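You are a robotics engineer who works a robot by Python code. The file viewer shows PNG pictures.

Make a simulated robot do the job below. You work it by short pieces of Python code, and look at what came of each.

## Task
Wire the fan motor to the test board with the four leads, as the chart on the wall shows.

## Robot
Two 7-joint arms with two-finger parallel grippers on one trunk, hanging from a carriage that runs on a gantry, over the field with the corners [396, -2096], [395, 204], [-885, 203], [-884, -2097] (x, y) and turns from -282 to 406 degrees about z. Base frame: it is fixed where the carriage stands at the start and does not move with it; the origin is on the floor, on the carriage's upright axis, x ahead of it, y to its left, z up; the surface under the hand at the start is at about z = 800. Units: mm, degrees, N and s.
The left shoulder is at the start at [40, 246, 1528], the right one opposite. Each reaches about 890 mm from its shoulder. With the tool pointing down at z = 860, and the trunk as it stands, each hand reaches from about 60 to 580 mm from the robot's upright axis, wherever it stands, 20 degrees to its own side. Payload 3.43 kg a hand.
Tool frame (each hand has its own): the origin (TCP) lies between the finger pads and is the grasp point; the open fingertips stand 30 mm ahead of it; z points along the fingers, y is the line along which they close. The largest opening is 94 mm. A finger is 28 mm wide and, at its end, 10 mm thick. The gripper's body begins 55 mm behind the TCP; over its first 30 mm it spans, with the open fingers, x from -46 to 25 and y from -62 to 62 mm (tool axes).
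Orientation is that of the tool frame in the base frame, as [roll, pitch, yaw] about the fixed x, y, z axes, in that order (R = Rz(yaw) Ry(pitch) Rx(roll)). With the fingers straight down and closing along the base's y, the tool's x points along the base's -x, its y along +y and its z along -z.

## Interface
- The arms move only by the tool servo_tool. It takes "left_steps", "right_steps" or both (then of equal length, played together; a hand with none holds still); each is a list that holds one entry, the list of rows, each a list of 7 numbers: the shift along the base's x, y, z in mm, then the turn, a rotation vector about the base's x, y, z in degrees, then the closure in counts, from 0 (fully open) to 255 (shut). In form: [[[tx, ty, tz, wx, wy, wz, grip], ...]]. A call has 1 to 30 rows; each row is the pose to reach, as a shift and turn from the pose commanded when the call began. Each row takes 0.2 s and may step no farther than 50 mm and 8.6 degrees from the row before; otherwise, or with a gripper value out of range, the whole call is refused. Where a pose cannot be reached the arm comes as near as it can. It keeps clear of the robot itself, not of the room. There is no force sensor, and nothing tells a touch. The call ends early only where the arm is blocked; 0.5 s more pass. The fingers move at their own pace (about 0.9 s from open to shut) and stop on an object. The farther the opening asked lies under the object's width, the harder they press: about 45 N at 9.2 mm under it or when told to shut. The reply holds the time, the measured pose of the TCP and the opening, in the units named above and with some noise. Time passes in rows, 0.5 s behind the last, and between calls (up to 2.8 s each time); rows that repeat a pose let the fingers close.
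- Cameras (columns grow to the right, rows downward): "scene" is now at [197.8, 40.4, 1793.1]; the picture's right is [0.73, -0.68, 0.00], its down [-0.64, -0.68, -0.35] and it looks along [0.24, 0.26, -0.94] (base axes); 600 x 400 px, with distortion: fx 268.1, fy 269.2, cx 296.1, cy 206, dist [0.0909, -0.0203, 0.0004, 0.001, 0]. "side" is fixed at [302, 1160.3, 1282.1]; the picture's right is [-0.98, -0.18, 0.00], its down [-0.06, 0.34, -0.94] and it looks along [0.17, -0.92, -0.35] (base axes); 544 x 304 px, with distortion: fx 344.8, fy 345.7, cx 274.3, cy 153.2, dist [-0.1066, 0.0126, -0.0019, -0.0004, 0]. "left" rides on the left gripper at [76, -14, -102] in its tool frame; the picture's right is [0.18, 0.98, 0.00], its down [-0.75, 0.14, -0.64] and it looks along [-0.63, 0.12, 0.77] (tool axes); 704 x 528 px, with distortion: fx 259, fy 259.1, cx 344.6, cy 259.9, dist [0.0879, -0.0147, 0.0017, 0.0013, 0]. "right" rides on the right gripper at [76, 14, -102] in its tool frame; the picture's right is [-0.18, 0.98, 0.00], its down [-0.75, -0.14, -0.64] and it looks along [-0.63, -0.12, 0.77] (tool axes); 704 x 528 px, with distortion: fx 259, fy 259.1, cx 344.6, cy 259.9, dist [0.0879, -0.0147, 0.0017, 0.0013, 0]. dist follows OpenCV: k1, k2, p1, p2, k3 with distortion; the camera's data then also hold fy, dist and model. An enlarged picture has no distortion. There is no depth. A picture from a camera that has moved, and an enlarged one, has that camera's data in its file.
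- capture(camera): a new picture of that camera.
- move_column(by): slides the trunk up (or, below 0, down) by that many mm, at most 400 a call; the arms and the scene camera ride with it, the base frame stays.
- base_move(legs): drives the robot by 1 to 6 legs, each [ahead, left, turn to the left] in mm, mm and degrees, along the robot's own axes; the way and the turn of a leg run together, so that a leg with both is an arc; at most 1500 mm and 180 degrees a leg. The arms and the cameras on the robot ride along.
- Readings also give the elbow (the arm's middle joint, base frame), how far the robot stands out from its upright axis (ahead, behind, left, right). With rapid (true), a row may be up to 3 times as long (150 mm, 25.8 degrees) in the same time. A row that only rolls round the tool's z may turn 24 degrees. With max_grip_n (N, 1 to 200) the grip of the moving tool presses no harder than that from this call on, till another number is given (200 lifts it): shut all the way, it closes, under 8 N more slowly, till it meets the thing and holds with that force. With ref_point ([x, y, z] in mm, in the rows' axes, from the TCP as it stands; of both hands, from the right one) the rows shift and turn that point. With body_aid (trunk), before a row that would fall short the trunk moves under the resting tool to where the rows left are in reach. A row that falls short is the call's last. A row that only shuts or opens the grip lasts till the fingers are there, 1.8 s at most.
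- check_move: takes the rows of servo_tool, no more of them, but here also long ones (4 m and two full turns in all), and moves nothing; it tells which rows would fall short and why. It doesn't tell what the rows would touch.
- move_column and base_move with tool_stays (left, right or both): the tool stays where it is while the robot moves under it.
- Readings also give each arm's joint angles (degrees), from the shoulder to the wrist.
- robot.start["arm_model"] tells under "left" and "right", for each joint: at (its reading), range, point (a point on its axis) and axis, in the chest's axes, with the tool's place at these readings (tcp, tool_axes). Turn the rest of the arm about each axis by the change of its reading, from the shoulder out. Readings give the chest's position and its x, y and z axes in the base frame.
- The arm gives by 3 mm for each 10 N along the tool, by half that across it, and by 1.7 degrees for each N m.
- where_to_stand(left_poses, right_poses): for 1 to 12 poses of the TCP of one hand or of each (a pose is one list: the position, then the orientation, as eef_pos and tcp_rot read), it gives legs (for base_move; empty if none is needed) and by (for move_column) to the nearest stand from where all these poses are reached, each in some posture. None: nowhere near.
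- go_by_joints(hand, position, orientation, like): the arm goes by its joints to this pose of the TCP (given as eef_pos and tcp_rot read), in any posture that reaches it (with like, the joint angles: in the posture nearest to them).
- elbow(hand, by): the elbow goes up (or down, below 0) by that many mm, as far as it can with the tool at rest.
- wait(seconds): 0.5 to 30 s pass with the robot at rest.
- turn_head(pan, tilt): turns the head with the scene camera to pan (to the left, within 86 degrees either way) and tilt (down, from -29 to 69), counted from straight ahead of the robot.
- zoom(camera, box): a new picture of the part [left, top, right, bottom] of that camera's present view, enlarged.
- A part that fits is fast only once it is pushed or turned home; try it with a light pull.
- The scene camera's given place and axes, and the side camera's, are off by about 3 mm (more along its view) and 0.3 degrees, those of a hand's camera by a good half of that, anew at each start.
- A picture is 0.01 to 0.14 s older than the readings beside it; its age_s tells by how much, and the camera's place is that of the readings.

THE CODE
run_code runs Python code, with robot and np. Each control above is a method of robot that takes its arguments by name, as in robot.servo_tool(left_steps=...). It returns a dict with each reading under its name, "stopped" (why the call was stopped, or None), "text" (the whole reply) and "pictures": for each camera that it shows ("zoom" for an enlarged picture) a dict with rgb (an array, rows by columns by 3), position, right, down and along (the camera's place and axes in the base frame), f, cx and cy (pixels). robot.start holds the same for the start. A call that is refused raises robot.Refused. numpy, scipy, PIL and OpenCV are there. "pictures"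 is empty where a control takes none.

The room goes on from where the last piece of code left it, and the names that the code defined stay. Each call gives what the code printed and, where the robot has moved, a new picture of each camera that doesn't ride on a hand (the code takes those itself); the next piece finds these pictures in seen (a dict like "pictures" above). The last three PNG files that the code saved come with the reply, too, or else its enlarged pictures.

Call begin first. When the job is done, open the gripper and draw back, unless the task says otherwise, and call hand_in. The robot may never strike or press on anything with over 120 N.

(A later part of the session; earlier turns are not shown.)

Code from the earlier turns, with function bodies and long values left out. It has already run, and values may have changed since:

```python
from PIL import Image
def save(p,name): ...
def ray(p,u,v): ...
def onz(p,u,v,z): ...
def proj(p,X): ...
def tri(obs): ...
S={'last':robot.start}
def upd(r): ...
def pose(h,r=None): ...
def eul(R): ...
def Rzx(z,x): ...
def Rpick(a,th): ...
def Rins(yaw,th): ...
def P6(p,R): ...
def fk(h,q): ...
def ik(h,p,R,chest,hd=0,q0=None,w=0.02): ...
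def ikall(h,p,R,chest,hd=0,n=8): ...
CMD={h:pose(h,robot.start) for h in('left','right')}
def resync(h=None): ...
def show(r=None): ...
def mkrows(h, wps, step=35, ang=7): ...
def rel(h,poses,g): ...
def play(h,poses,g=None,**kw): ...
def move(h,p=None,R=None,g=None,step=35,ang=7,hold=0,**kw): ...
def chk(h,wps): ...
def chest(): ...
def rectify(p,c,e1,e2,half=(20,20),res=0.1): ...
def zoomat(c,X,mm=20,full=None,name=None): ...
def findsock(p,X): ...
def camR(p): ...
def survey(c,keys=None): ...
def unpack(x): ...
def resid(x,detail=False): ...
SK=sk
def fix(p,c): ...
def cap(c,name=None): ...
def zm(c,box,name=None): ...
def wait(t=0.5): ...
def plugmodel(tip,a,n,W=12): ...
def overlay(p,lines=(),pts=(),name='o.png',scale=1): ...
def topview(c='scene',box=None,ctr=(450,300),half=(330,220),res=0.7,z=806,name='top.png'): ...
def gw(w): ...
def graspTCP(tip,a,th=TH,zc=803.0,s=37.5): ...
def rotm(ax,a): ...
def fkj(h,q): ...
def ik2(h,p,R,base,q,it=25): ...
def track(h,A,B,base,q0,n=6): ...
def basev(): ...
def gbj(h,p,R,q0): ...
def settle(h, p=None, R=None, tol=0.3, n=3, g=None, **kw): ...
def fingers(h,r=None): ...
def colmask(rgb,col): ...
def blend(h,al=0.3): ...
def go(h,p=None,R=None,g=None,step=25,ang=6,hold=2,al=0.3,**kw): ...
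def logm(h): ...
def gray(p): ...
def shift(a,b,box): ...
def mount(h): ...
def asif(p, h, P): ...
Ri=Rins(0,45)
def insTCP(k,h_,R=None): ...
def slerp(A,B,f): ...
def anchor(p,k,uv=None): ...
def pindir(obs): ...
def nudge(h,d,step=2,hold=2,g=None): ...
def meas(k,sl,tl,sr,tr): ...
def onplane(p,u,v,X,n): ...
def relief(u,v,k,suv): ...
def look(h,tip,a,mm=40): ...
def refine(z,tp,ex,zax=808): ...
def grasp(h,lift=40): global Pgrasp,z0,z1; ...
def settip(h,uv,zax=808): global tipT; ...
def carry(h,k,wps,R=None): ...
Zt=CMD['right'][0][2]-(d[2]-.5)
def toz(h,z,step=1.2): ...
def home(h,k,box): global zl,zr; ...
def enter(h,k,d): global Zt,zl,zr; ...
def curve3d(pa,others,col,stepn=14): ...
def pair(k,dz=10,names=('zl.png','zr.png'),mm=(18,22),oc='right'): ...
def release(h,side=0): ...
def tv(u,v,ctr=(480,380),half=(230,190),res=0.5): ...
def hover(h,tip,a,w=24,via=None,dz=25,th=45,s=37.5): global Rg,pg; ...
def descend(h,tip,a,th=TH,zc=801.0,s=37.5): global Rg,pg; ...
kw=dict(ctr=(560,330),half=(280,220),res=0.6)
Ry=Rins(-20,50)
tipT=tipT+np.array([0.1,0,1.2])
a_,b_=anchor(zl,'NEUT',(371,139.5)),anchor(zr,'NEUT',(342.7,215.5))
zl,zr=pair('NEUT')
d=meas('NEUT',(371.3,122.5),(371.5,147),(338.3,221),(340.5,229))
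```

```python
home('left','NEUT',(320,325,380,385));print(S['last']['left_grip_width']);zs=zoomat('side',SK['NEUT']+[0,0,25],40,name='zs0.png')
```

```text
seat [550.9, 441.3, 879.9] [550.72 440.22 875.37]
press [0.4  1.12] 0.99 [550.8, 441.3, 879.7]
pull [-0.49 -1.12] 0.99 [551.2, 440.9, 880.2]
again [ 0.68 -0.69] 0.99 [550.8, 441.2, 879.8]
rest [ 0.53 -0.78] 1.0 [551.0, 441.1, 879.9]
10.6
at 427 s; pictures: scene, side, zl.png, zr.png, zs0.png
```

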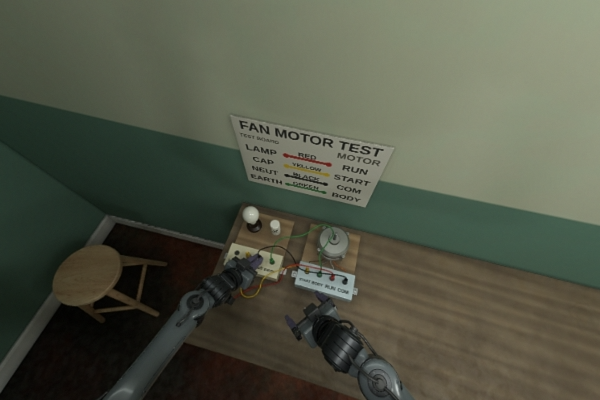

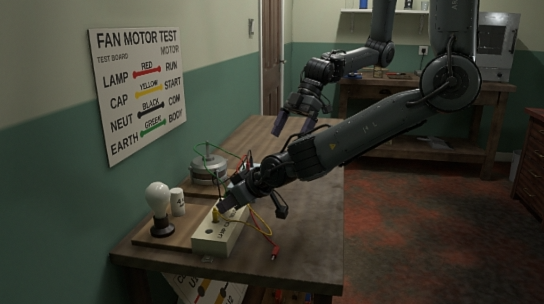

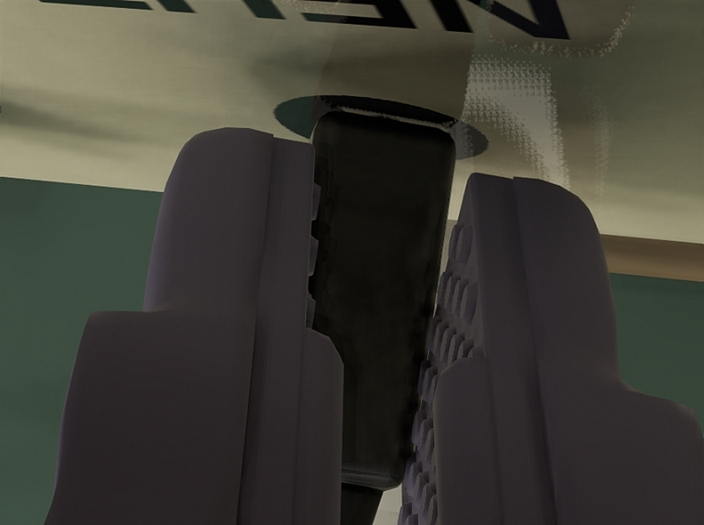

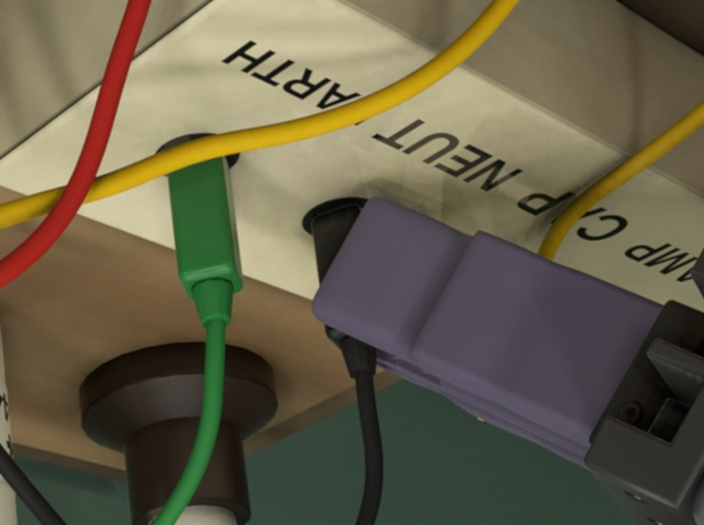

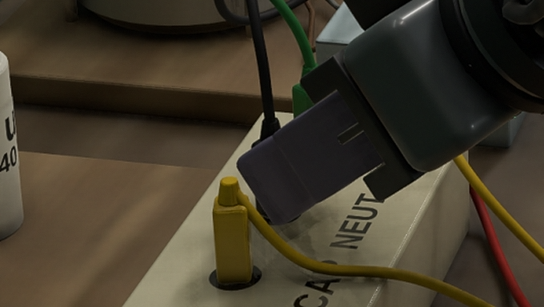

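```python
release('left')
go('left',[430,580,1010],Rins(-10,35));logm('left')
go('right',[410,130,1020],Rins(42,35));logm('right');show()
pt=topview(name='top.png',**kw);zp=zoomat('scene',[440,490,808],70,name='zp.png')
```

```text
t 435.1 stopped None base [112.9, 195.9, 5.3] chest [110.8, 196.5, 1524.9]
  left [432.0, 578.8, 1010.6] [-179.9, 35.1, 170.3] w 23.5 q [-32.2, 34.4, 6.8, 112.0, -32.6, -33.1, 38.5]
  right [407.8, 130.8, 1021.0] [180.0, 35.0, -137.6] w 93.9 q [-17.8, 36.4, -41.7, 121.7, -3.1, -49.7, 21.7]
at 435 s; pictures: scene, side, top.png, zp.png
```

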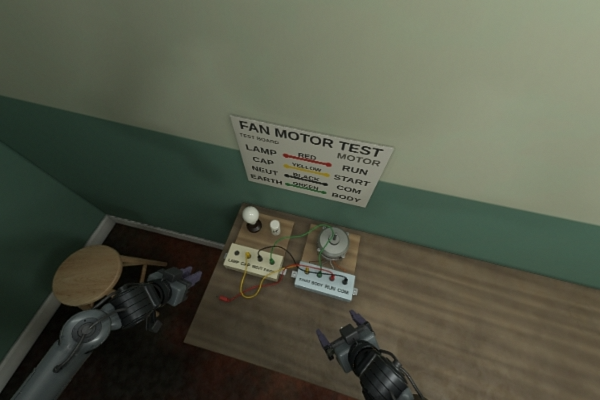

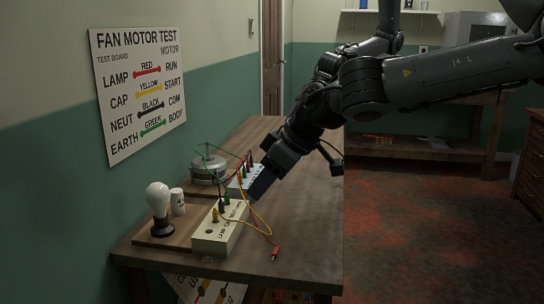

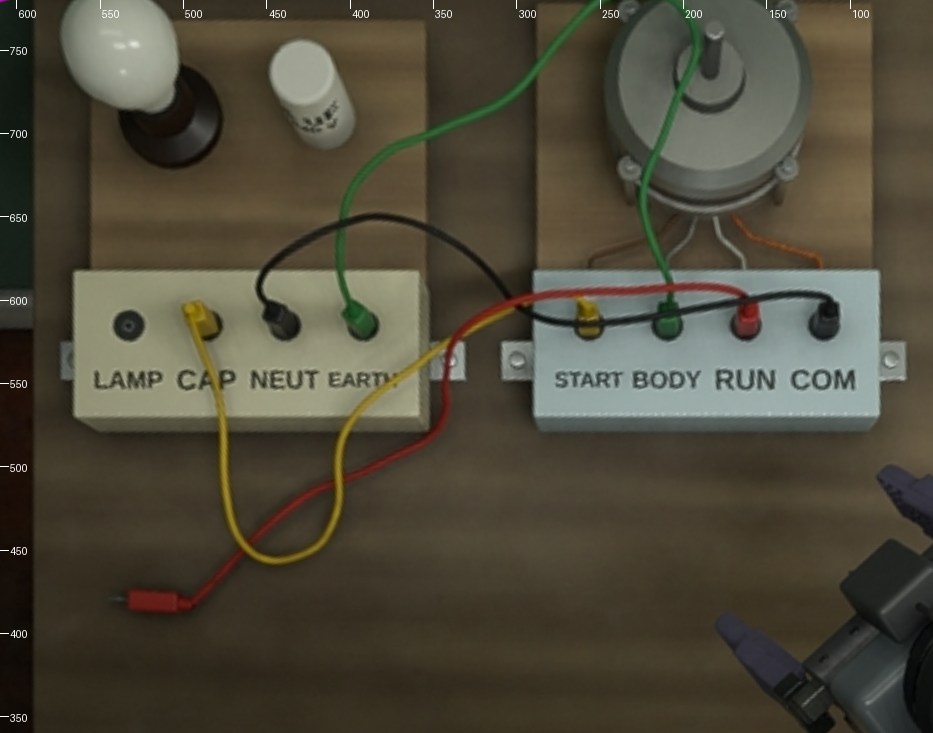

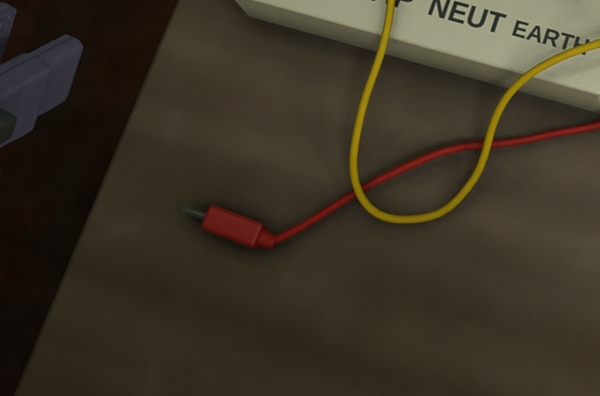

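```python
tipR,aR=refine(zp,(181,207),(274,241));print(aR)
Rg=Rpick(aR,45)
z=hover('left',tipR,aR,w=24,via=[([420,530,990],slerp(Rg,Ri,.6))]);show()
```

```text
tip [420.58 545.21 808.  ] exit [417.49 493.74 808.  ] len 51.56391674248475
[0.06 1.   0.  ]
every row is in reach
t 440.9 stopped None base [112.9, 195.9, 5.3] chest [110.8, 196.6, 1524.9]
  left [418.5, 496.1, 858.5] [179.9, -45.2, 86.5] w 23.5 q [19.6, 23.2, -70.0, 67.0, -32.6, -90.0, -5.9]
  right [407.7, 131.1, 1020.8] [-180.0, 34.9, -137.6] w 93.9 q [-17.8, 36.4, -41.7, 121.6, -3.1, -49.8, 21.6]
at 441 s; pictures: scene, side, f.png, z.png
```

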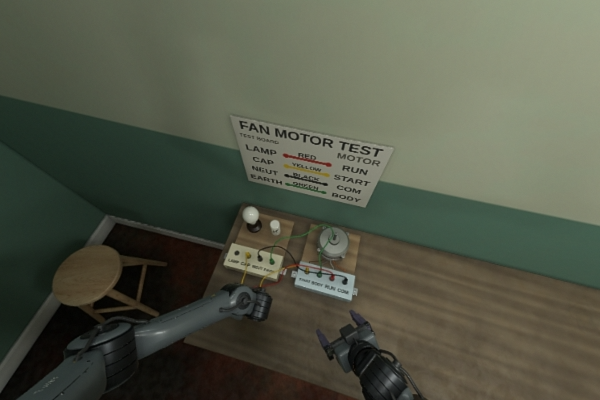

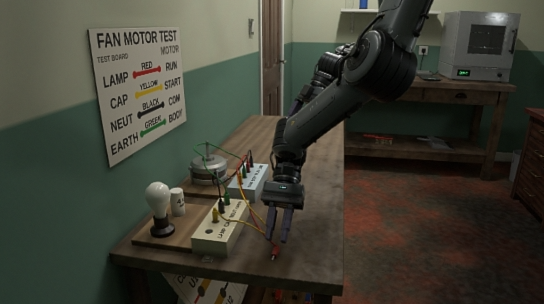

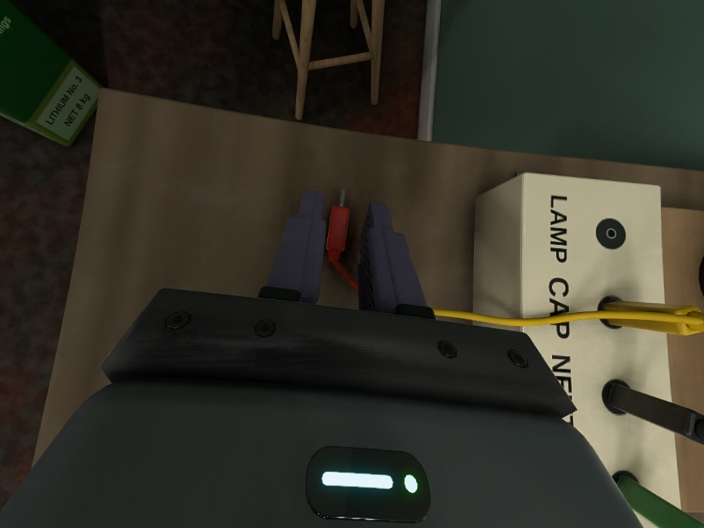

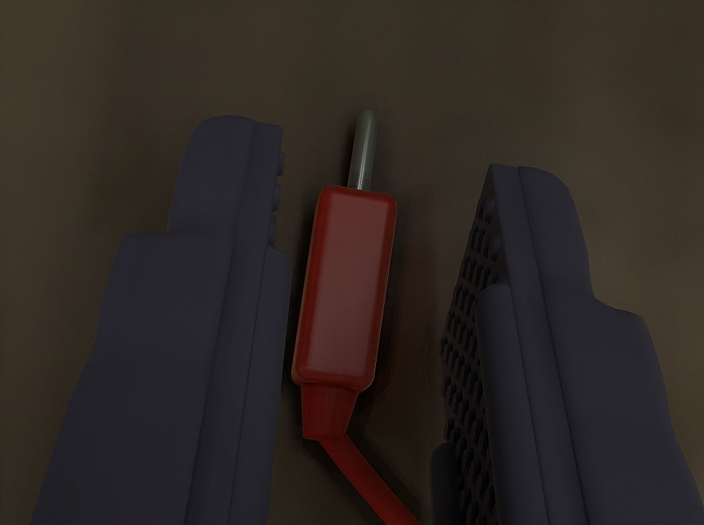

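```python
tipR,aR=refine(z,(369,109),(324,439));print(aR);tipR=tipR+aR*1.0
if descend('left',tipR,aR):
    grasp('left',25);Rk=CMD['left'][1]
    wps=[([380,475,866],Rk),([345,440,872],Rk)]
    t=chk('left',mkrows('left',wps,30,10));print(t)
    if 'every row' in t and 9.5<S['last']['left_grip_width']<13: play('left',mkrows('left',wps,10,5));blend('left')
show();zr=zoomat('right',[470,400,830],130,None,'zr.png')
```

```text
tip [419.79 543.52 808.  ] exit [416.73 492.17 808.  ] len 51.44290765789715
[0.06 1.   0.  ]
16 [416.4, 495.3, 847.4] [416.81 495.67 847.93]
7 [418.0, 494.7, 839.4] [416.95 495.79 839.11]
0 [417.0, 497.2, 831.3] [416.95 495.79 832.11]
width 10.4
every row is in reach
t 450.8 stopped None base [112.9, 195.9, 5.3] chest [110.8, 196.6, 1524.9]
  left [344.4, 439.5, 873.2] [179.7, -44.9, 87.0] w 10.4 q [11.4, 22.9, -69.9, 77.9, -31.2, -100.2, -1.8]
  right [407.8, 131.0, 1020.8] [-180.0, 34.9, -137.6] w 93.9 q [-17.8, 36.4, -41.7, 121.6, -3.1, -49.8, 21.6]
at 451 s; pictures: scene, side, z0.png, z1.png, zr.png
```

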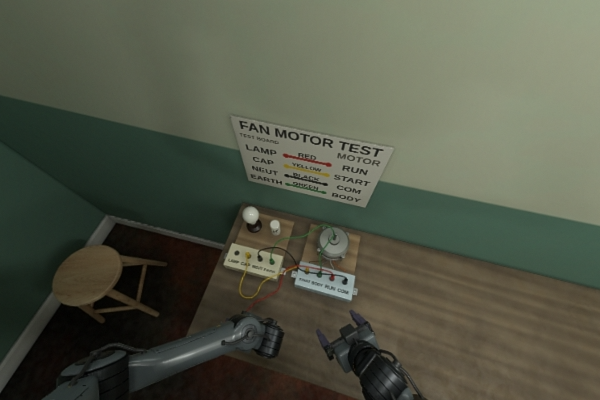

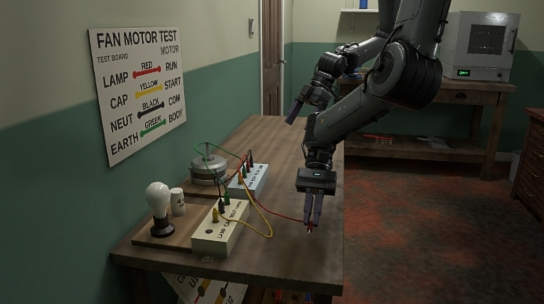

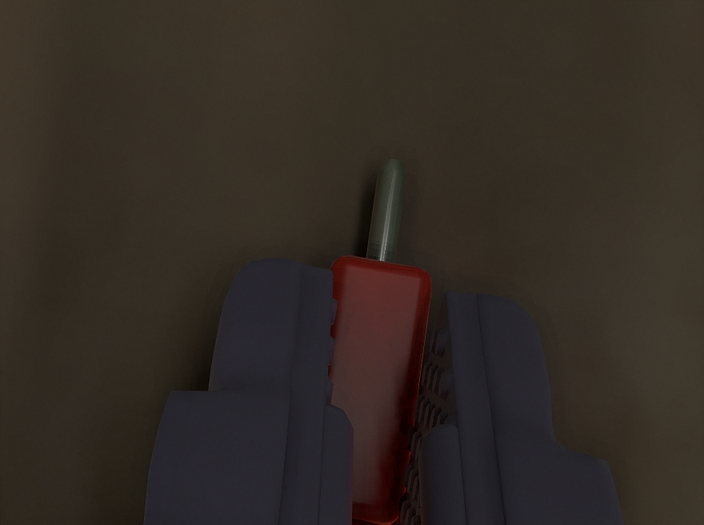

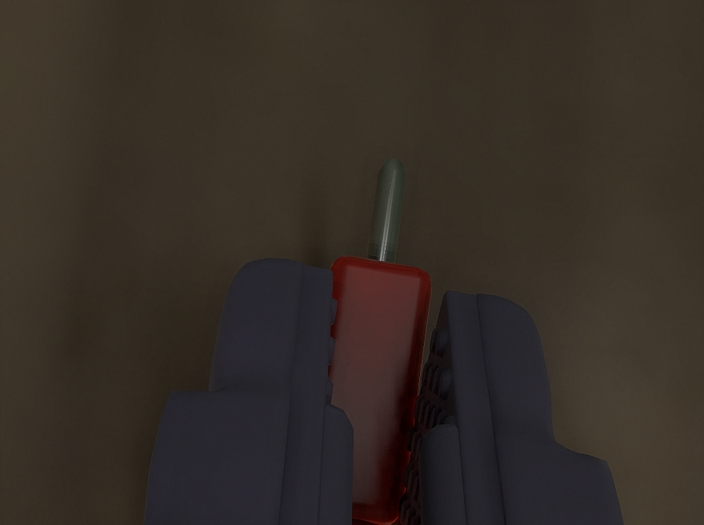

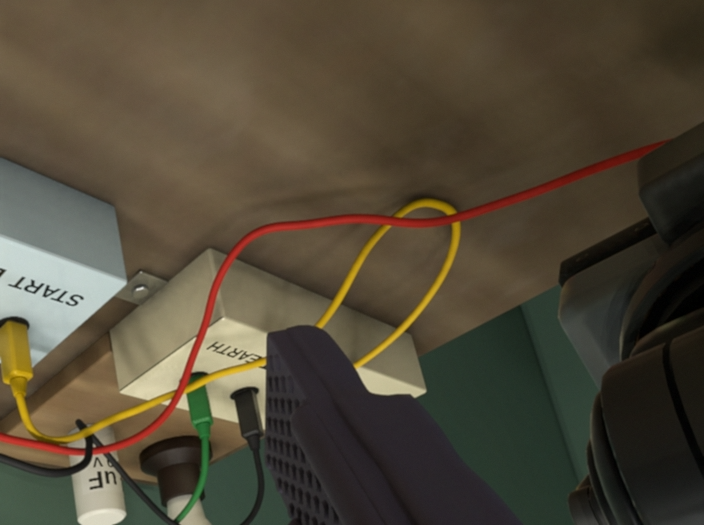

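```python
tipT=np.array([16.5,-1.4,52.2]);R0=CMD['left'][1];Ry=Rins(-50,45)
ok=carry('left','LAMP',[([360,445,903],slerp(R0,Ry,.2)),([415,480,940],slerp(R0,Ry,.6)),([485,515,950],Ry),([530,532,940],Ry)],Ry);show()
go('right',[420,340,1005],Rins(48,35));logm('right')
zl,zr=pair('LAMP');cap('right','r.png');None
```

```text
every row is in reach
t 458.3 stopped None base [112.9, 195.9, 5.3] chest [110.8, 196.6, 1524.9]
  left [560.4, 538.7, 900.8] [179.9, 45.2, 130.0] w 10.4 q [11.5, 26.4, -7.2, 51.1, -56.0, -6.3, -9.0]
  right [407.7, 131.0, 1020.8] [-180.0, 34.9, -137.6] w 93.9 q [-17.8, 36.4, -41.7, 121.6, -3.1, -49.8, 21.6]
at 461 s; pictures: scene, side, zl.png, zr.png, r.png
```

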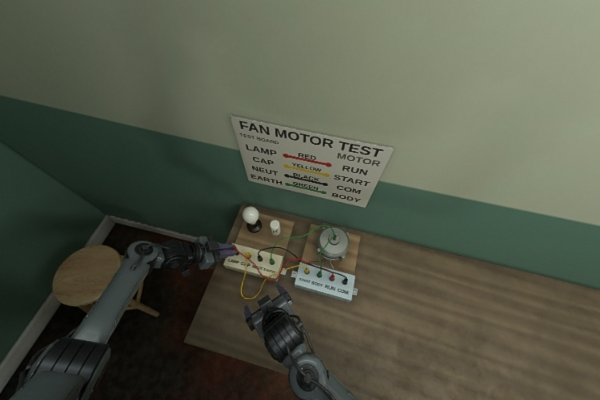

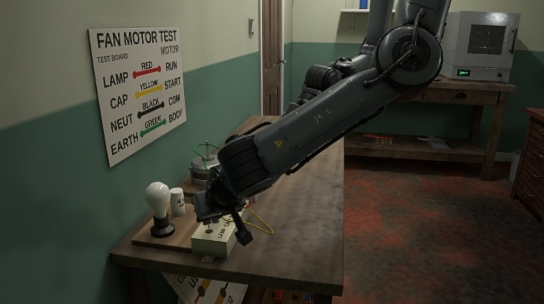

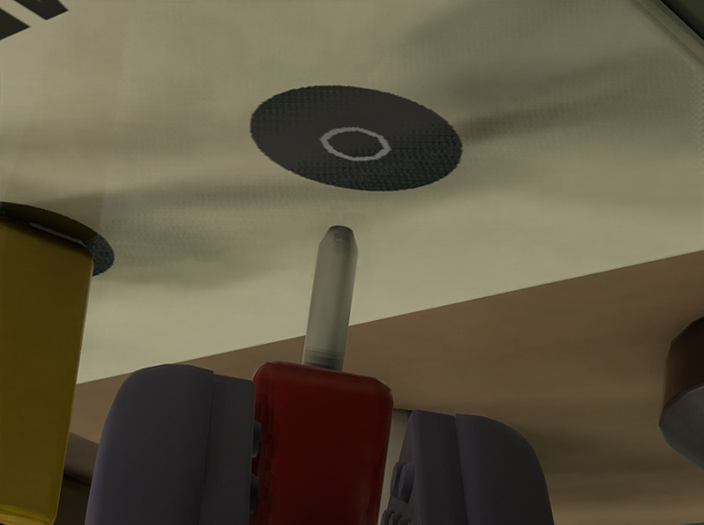

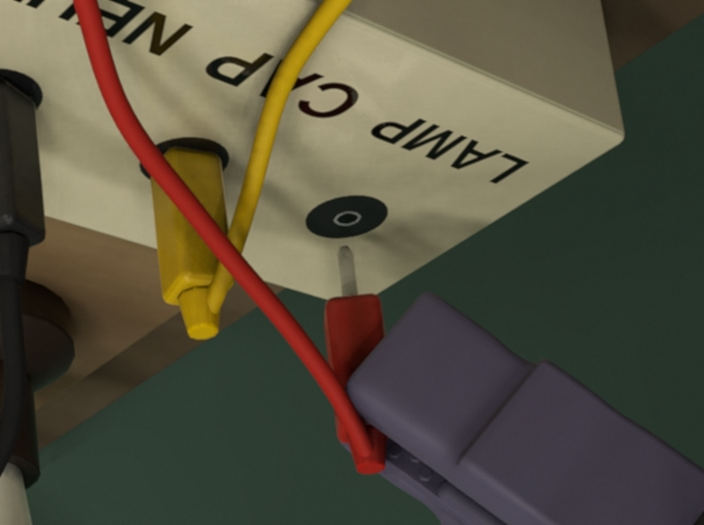

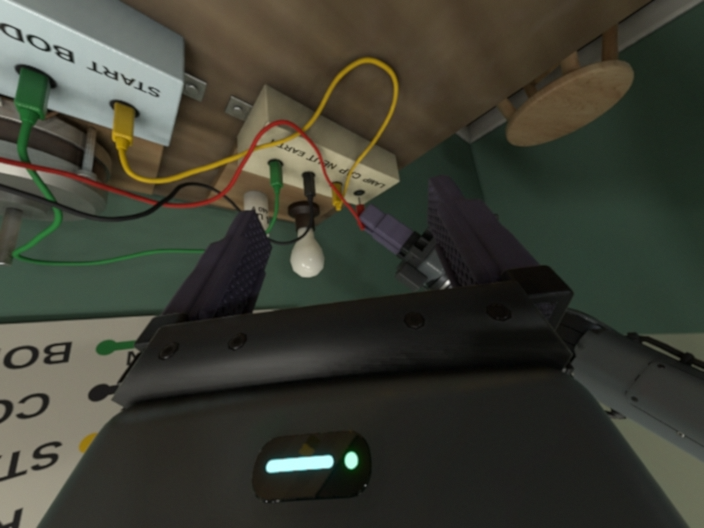

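```python
d=meas('LAMP',(356.3,140),(340,227),(346.7,217.5),(345.5,246))
nudge('left',[-d[0],-d[1],-(d[2]-2)]);zl,zr=pair('LAMP')
```

```text
tip-sock [ 0.52 -1.16  7.17] [0.2, 0.2]
at 462 s; pictures: scene, side, zl.png, zr.png
```

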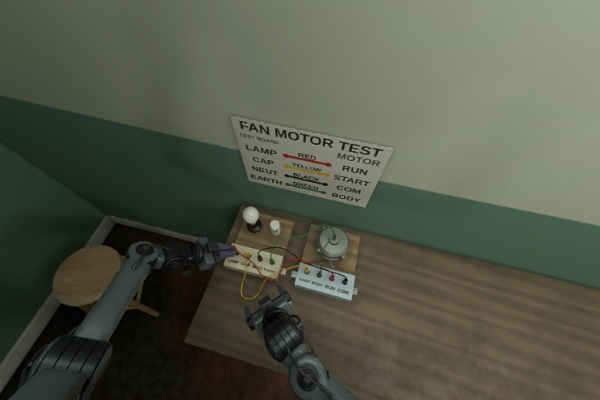

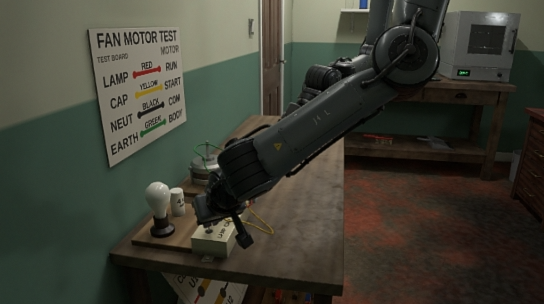

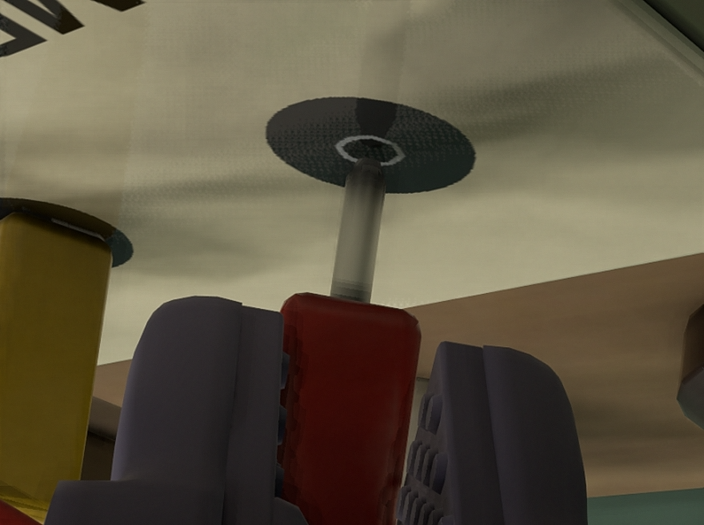

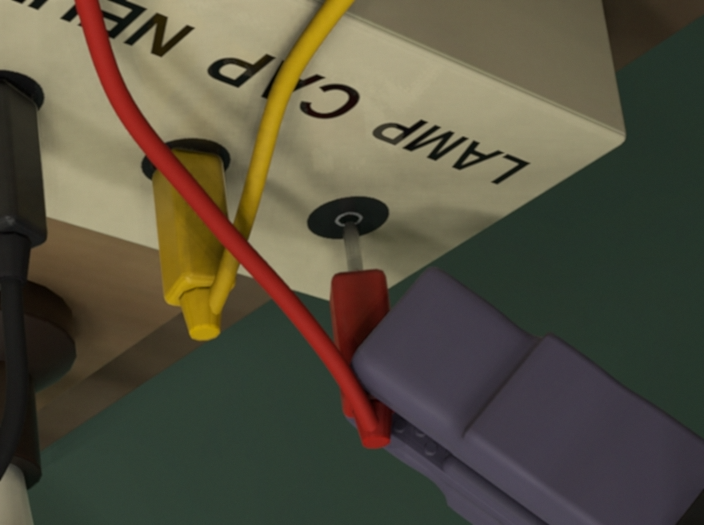

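```python
d=meas('LAMP',(370.7,147),(368.5,160),(348.3,218.5),(350,222))
enter('left','LAMP',d)
```

```text
tip-sock [-0.22  0.06  1.13] [0.2, 0.2]
[559.3, 542.7, 893.7] [559.03 540.81 890.66] 895.6634408809982
at 464 s; pictures: scene, side, zl.png, zr.png
```

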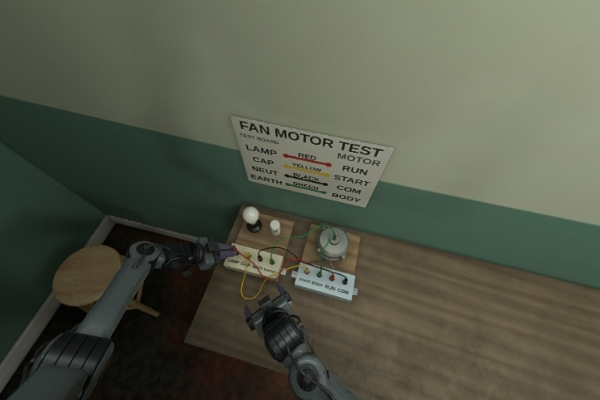

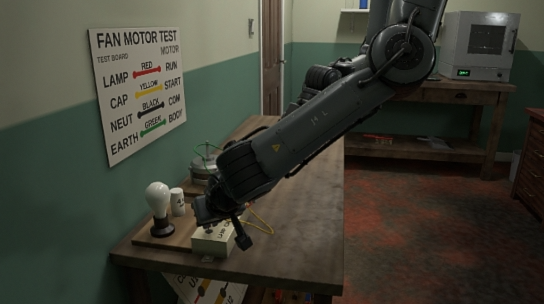

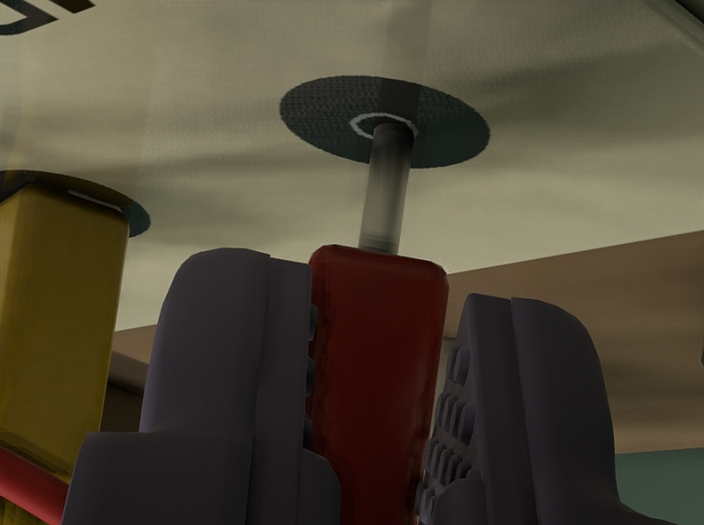

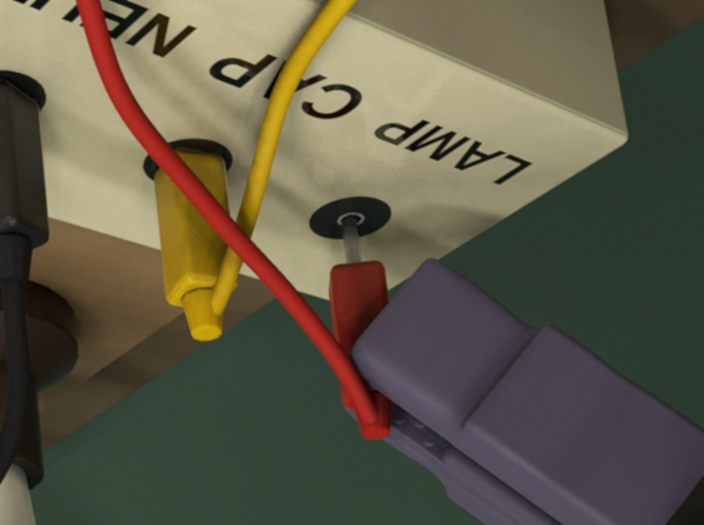

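```python
toz('left',Zt-0.3,1);nudge('left',-0.9*Ry[:,1]);zl,zr=pair('LAMP');print(S['last']['left_eef_pos'],CMD['left'][0],S['last']['left_joint angles'])
```

```text
[556.8, 538.9, 895.0] [558.34 540.23 895.36] [12.2, 26.3, -8.0, 48.8, -55.7, -5.3, -10.1]
at 467 s; pictures: scene, side, zl.png, zr.png
```

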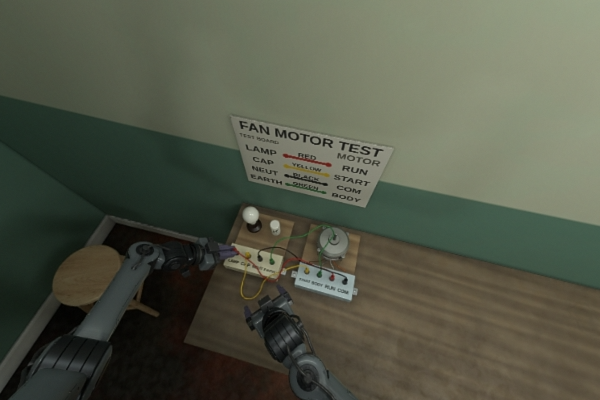

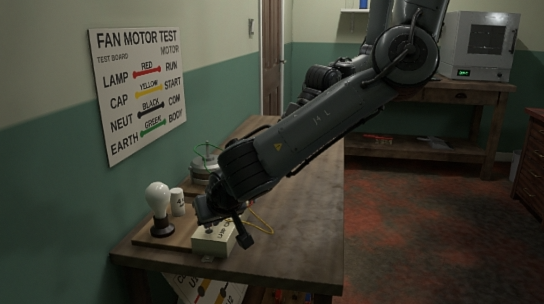

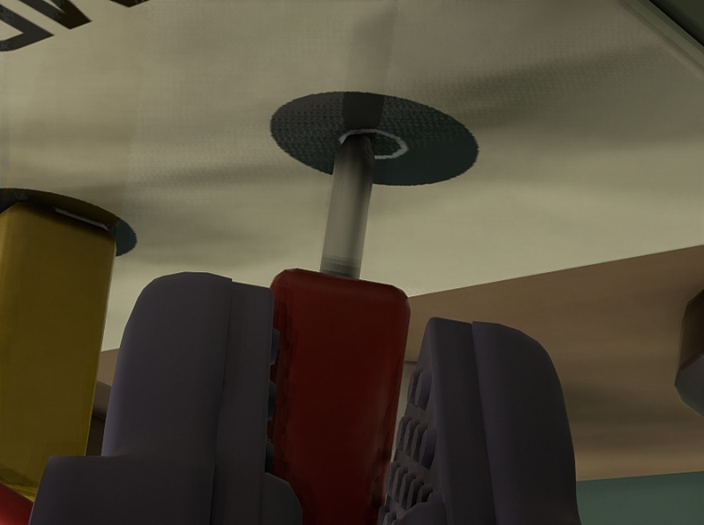

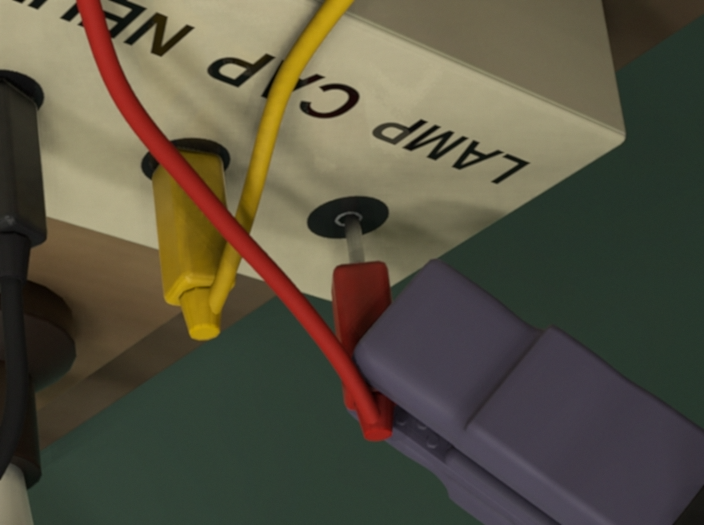

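```python
d=meas('LAMP',(374.5,140),(358,135),(348,217.5),(351,214))
nudge('left',[-d[0]*.8,-d[1]*.8,0.3]);zl,zr=pair('LAMP')
```

```text
tip-sock [-1.54 -0.54  0.1 ] [0.0, 0.0]
at 467 s; pictures: scene, side, zl.png, zr.png
```

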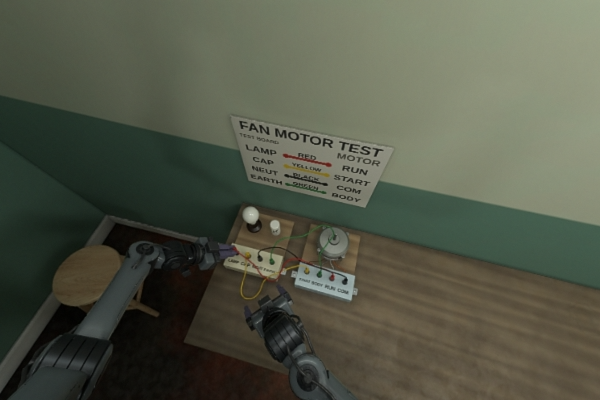

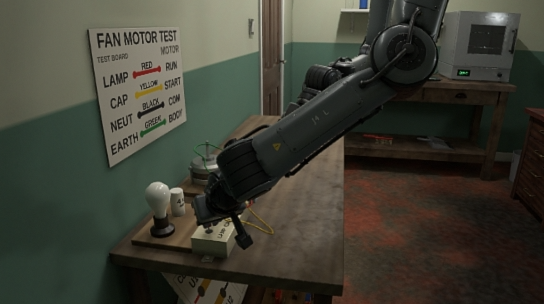

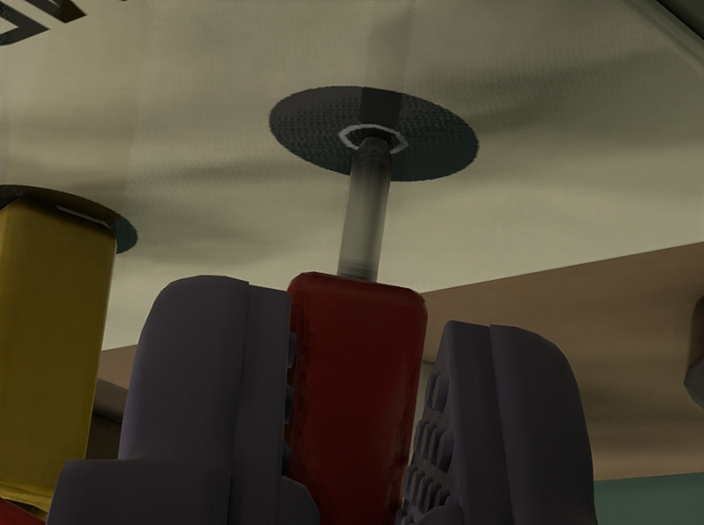

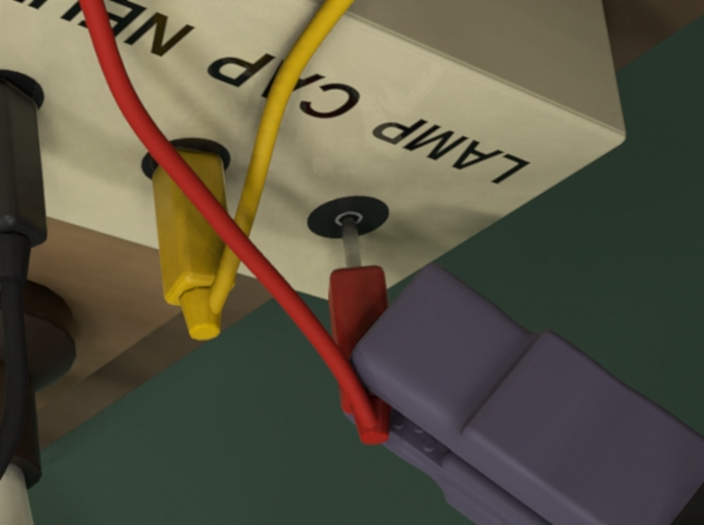

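```python
d=meas('LAMP',(373.8,135.5),(375,139),(348,217.5),(348.5,218))
Zt=CMD['left'][0][2]-d[2]
nudge('left',-0.6*Ry[:,1]+[0,0,-4.5],step=0.7);zl,zr=pair('LAMP');print(S['last']['left_eef_pos'],CMD['left'][0],Zt)
```

```text
tip-sock [0.03 0.1  0.21] [0.1, 0.1]
[559.1, 540.0, 892.9] [559.12 540.28 891.16] 895.456308772392
at 469 s; pictures: scene, side, zl.png, zr.png
```

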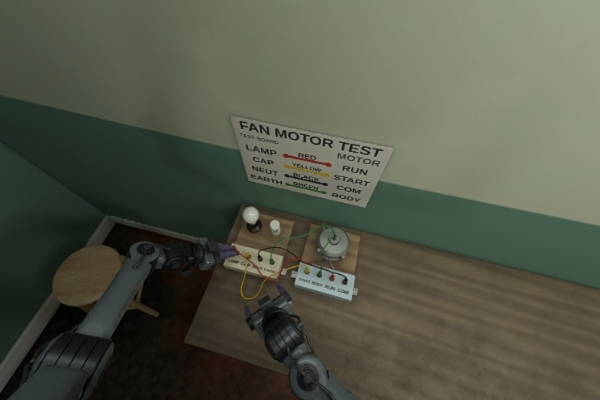

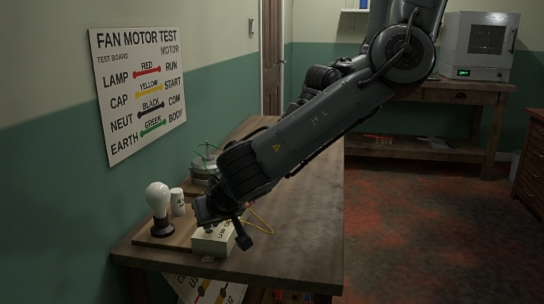

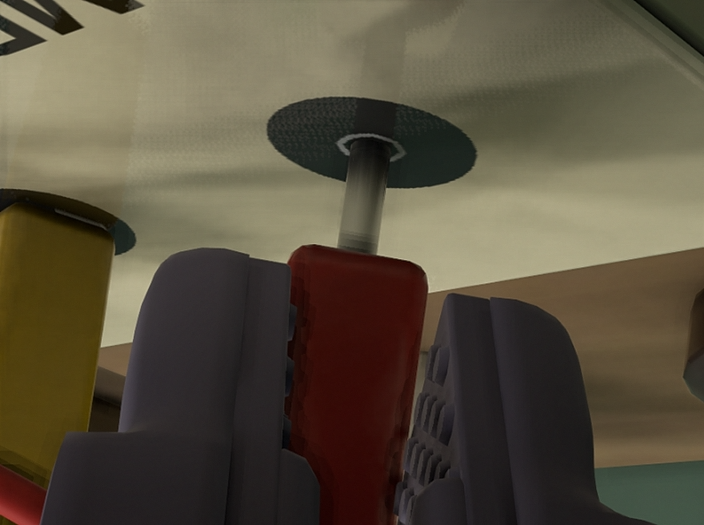

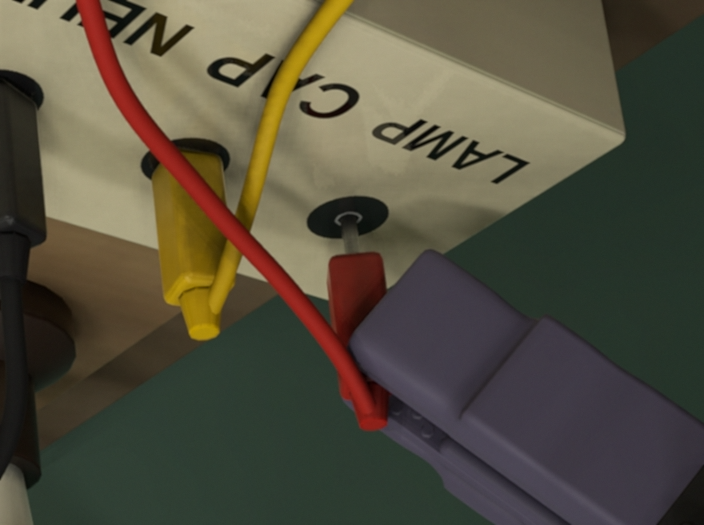

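```python
toz('left',Zt-9,1);print(S['last']['left_eef_pos'],CMD['left'][0])
if S['last']['left_eef_pos'][2]-CMD['left'][0][2]<4.8: home('left','LAMP',(335,330,395,390))
else: zl,zr=pair('LAMP')
```

```text
[559.0, 540.4, 888.0] [559.12 540.28 886.46]
seat [558.5, 540.0, 881.1] [559.12 540.28 877.46]
press [0.92 0.25] 0.99 [558.5, 540.3, 880.9]
pull [-0.25  0.96] 1.0 [558.6, 539.5, 881.4]
again [0.7  0.31] 1.0 [558.5, 540.1, 881.0]
rest [ 0.61 -0.09] 0.99 [558.6, 539.7, 881.2]
at 478 s; pictures: scene, side, zl.png, zr.png
```

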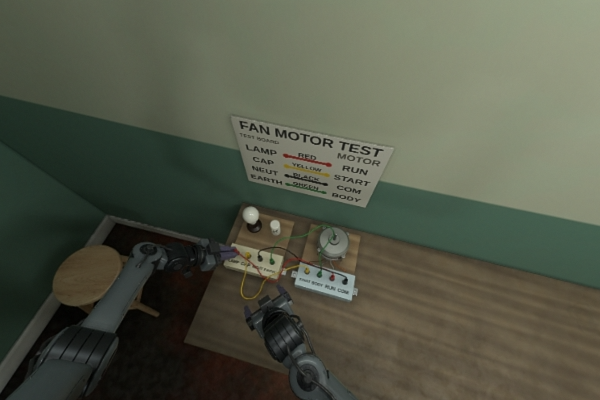

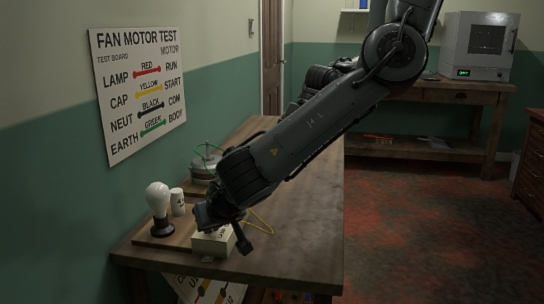

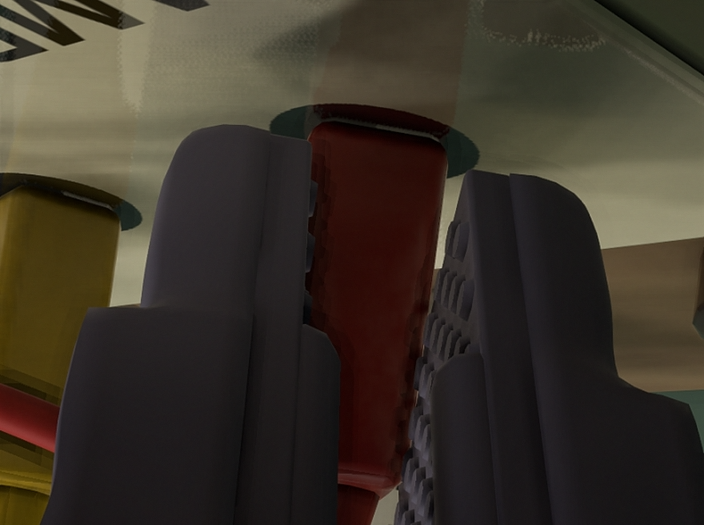

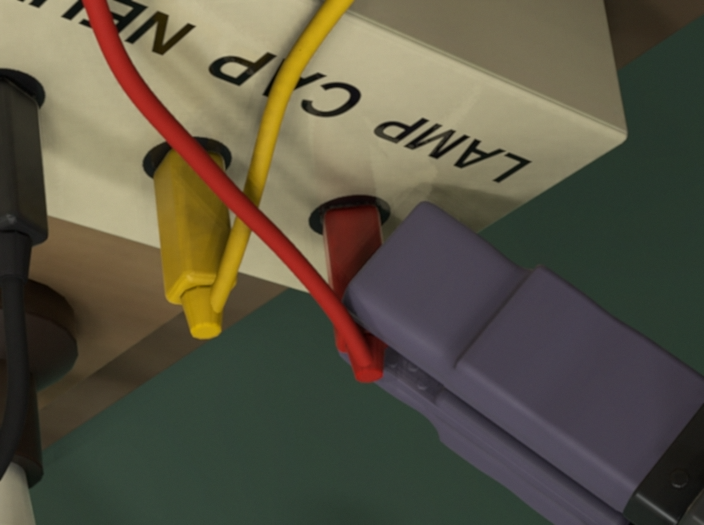

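```python
release('left')
go('right',[410,160,1000],Rins(10,40))
go('left',[440,540,980],Rins(-15,40));go('left',[440,460,940],Rins(0,45),g=0)
go('right',[440,170,940],Rins(0,45));show()
wait(2)
zoomat('left',[574,452,865],78,None,'zl.png');zoomat('right',[574,187,865],78,None,'zr.png')
for n in('zl.png','zr.png'): Image.open(n).rotate(180).save(n)
```

```text
t 488.9 stopped None base [112.9, 195.9, 5.3] chest [110.9, 196.3, 1526.8]
  left [441.5, 461.2, 940.0] [-179.9, 45.0, 179.8] w 93.6 q [-31.9, -0.5, 1.7, 102.7, -6.2, -25.8, -2.1]
  right [438.9, 170.9, 939.6] [-180.0, 45.1, -180.0] w 93.9 q [-7.9, 12.6, -65.1, 89.4, 59.7, -36.7, 17.4]
at 491 s; pictures: scene, side, zl.png, zr.png
```

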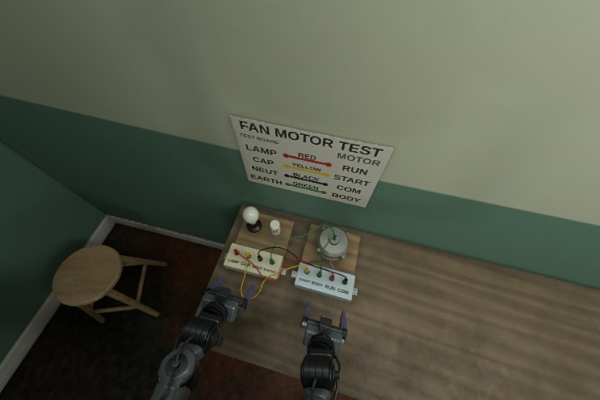

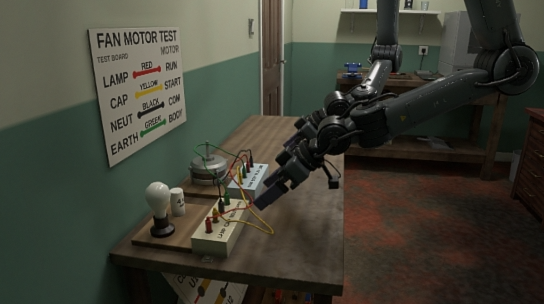

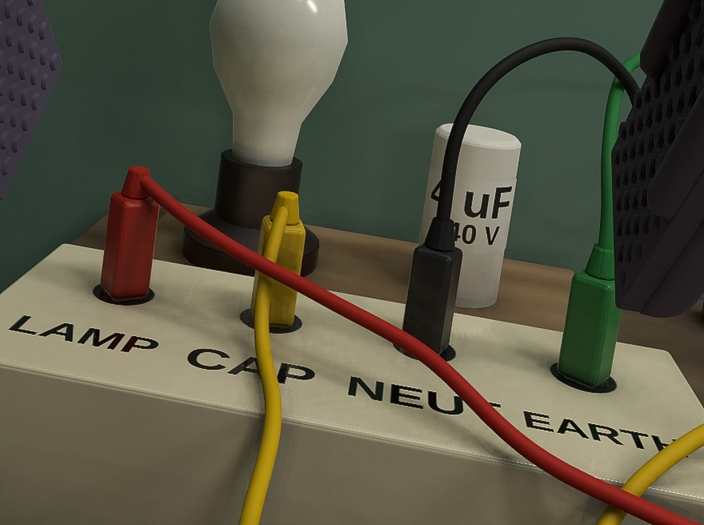

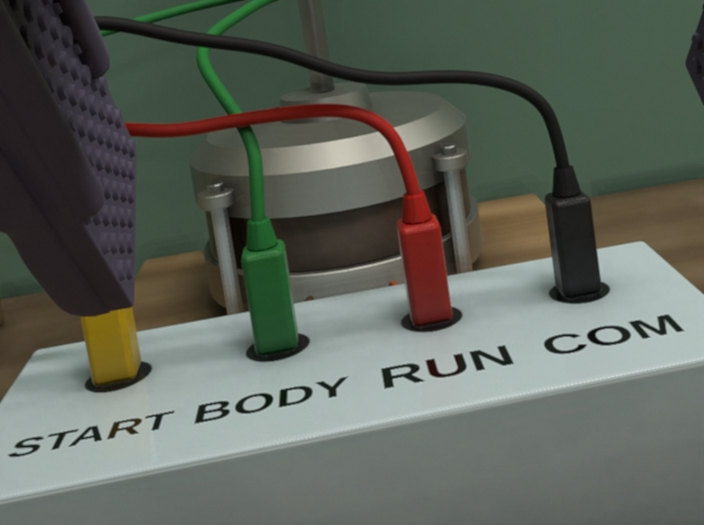

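```python
go('left',[400,480,990],Rins(0,40));go('right',[400,130,990],Rins(5,40))
fl=cap('left');fr=cap('right');zq=zoomat('left',[690,210,950],70,fl,None)
go('left',[380,600,1060],Rins(0,35));go('right',[390,0,1060],Rins(15,35))
wait(5);show()
pt=topview(ctr=(610,330),half=(280,220),res=0.6,name='top.png');zs=zm('side',[135,125,295,265],'zs.png')
zt=zoomat('scene',[690,210,950],70)
Image.fromarray(np.asarray(zq['rgb']).astype(np.uint8)).rotate(180).save('zq.png')
zs2=zoomat('side',[690,210,950],70)
C=curve3d(zt,[zq,zs2],'g',20);print([tuple(int(round(x)) for x in c) for c in C])
print('shaft top',proj(zt,[704,187.5,945]))
```

```text
t 502.1 stopped None base [112.9, 195.9, 5.3] chest [111.5, 195.8, 1528.0]
  left [379.6, 601.9, 1057.3] [-179.9, 35.1, -180.0] w 93.6 q [-39.8, 16.3, 26.6, 123.8, -45.5, -40.1, 37.4]
  right [388.8, 0.4, 1059.2] [-179.7, 35.2, -165.0] w 93.9 q [-17.9, 60.4, -57.7, 133.4, 35.6, -51.1, 34.0]
[(642, 349, 942, 6), (646, 340, 941, 6), (650, 330, 941, 6), (653, 321, 941, 6), (658, 311, 940, 6), (662, 301, 938, 6), (668, 293, 938, 6), (661, 282, 972, 6), (669, 276, 971, 6), (679, 269, 968, 6), (689, 262, 964, 6), (700, 255, 958, 6), (712, 248, 948, 6), (612, 223, 928, 0), (604, 220, 923, 0), (596, 217, 918, 0), (621, 224, 932, 1), (630, 221, 935, 0), (722, 239, 936, 2), (639, 218, 936, 0), (647, 213, 940, 0), (724, 229, 936, 0), (656, 209, 941, 0), (723, 219, 940, 0), (666, 206, 941, 0), (675, 201, 942, 0), (720, 209, 941, 0), (713, 201, 941, 0), (686, 196, 942, 0), (703, 196, 942, 1)]
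shaft top [[349.98 185.88]]
at 502 s; pictures: scene, side, top.png, zs.png, zq.png
```

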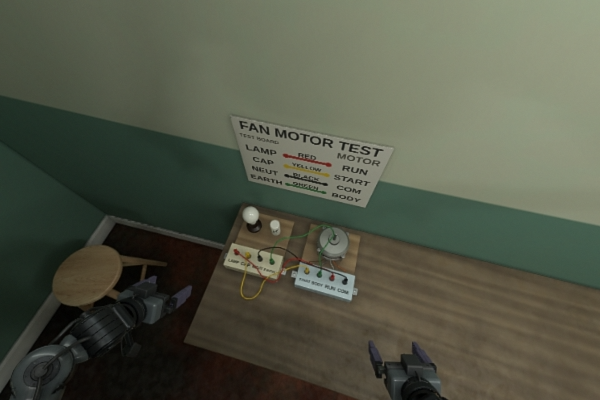

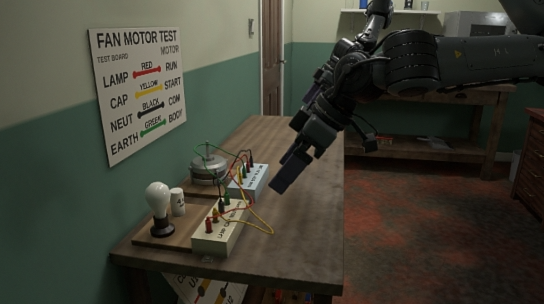

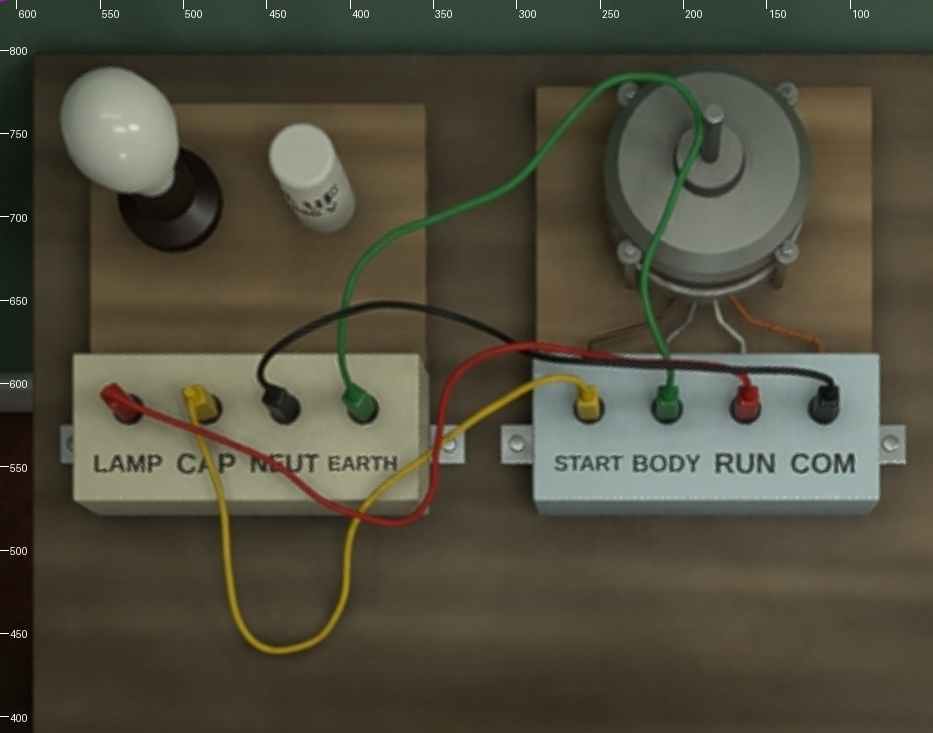

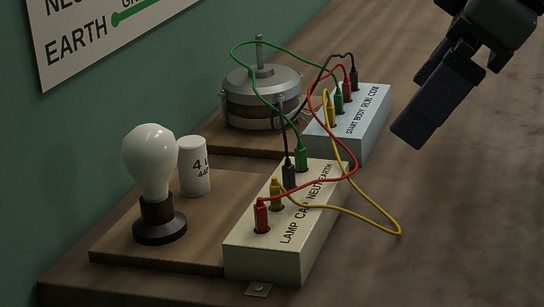

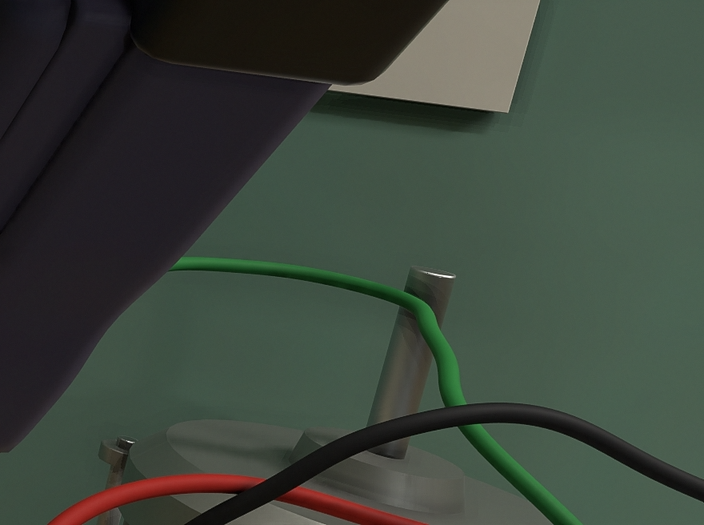

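Request:
hand_in()

```text
Handed in.
```

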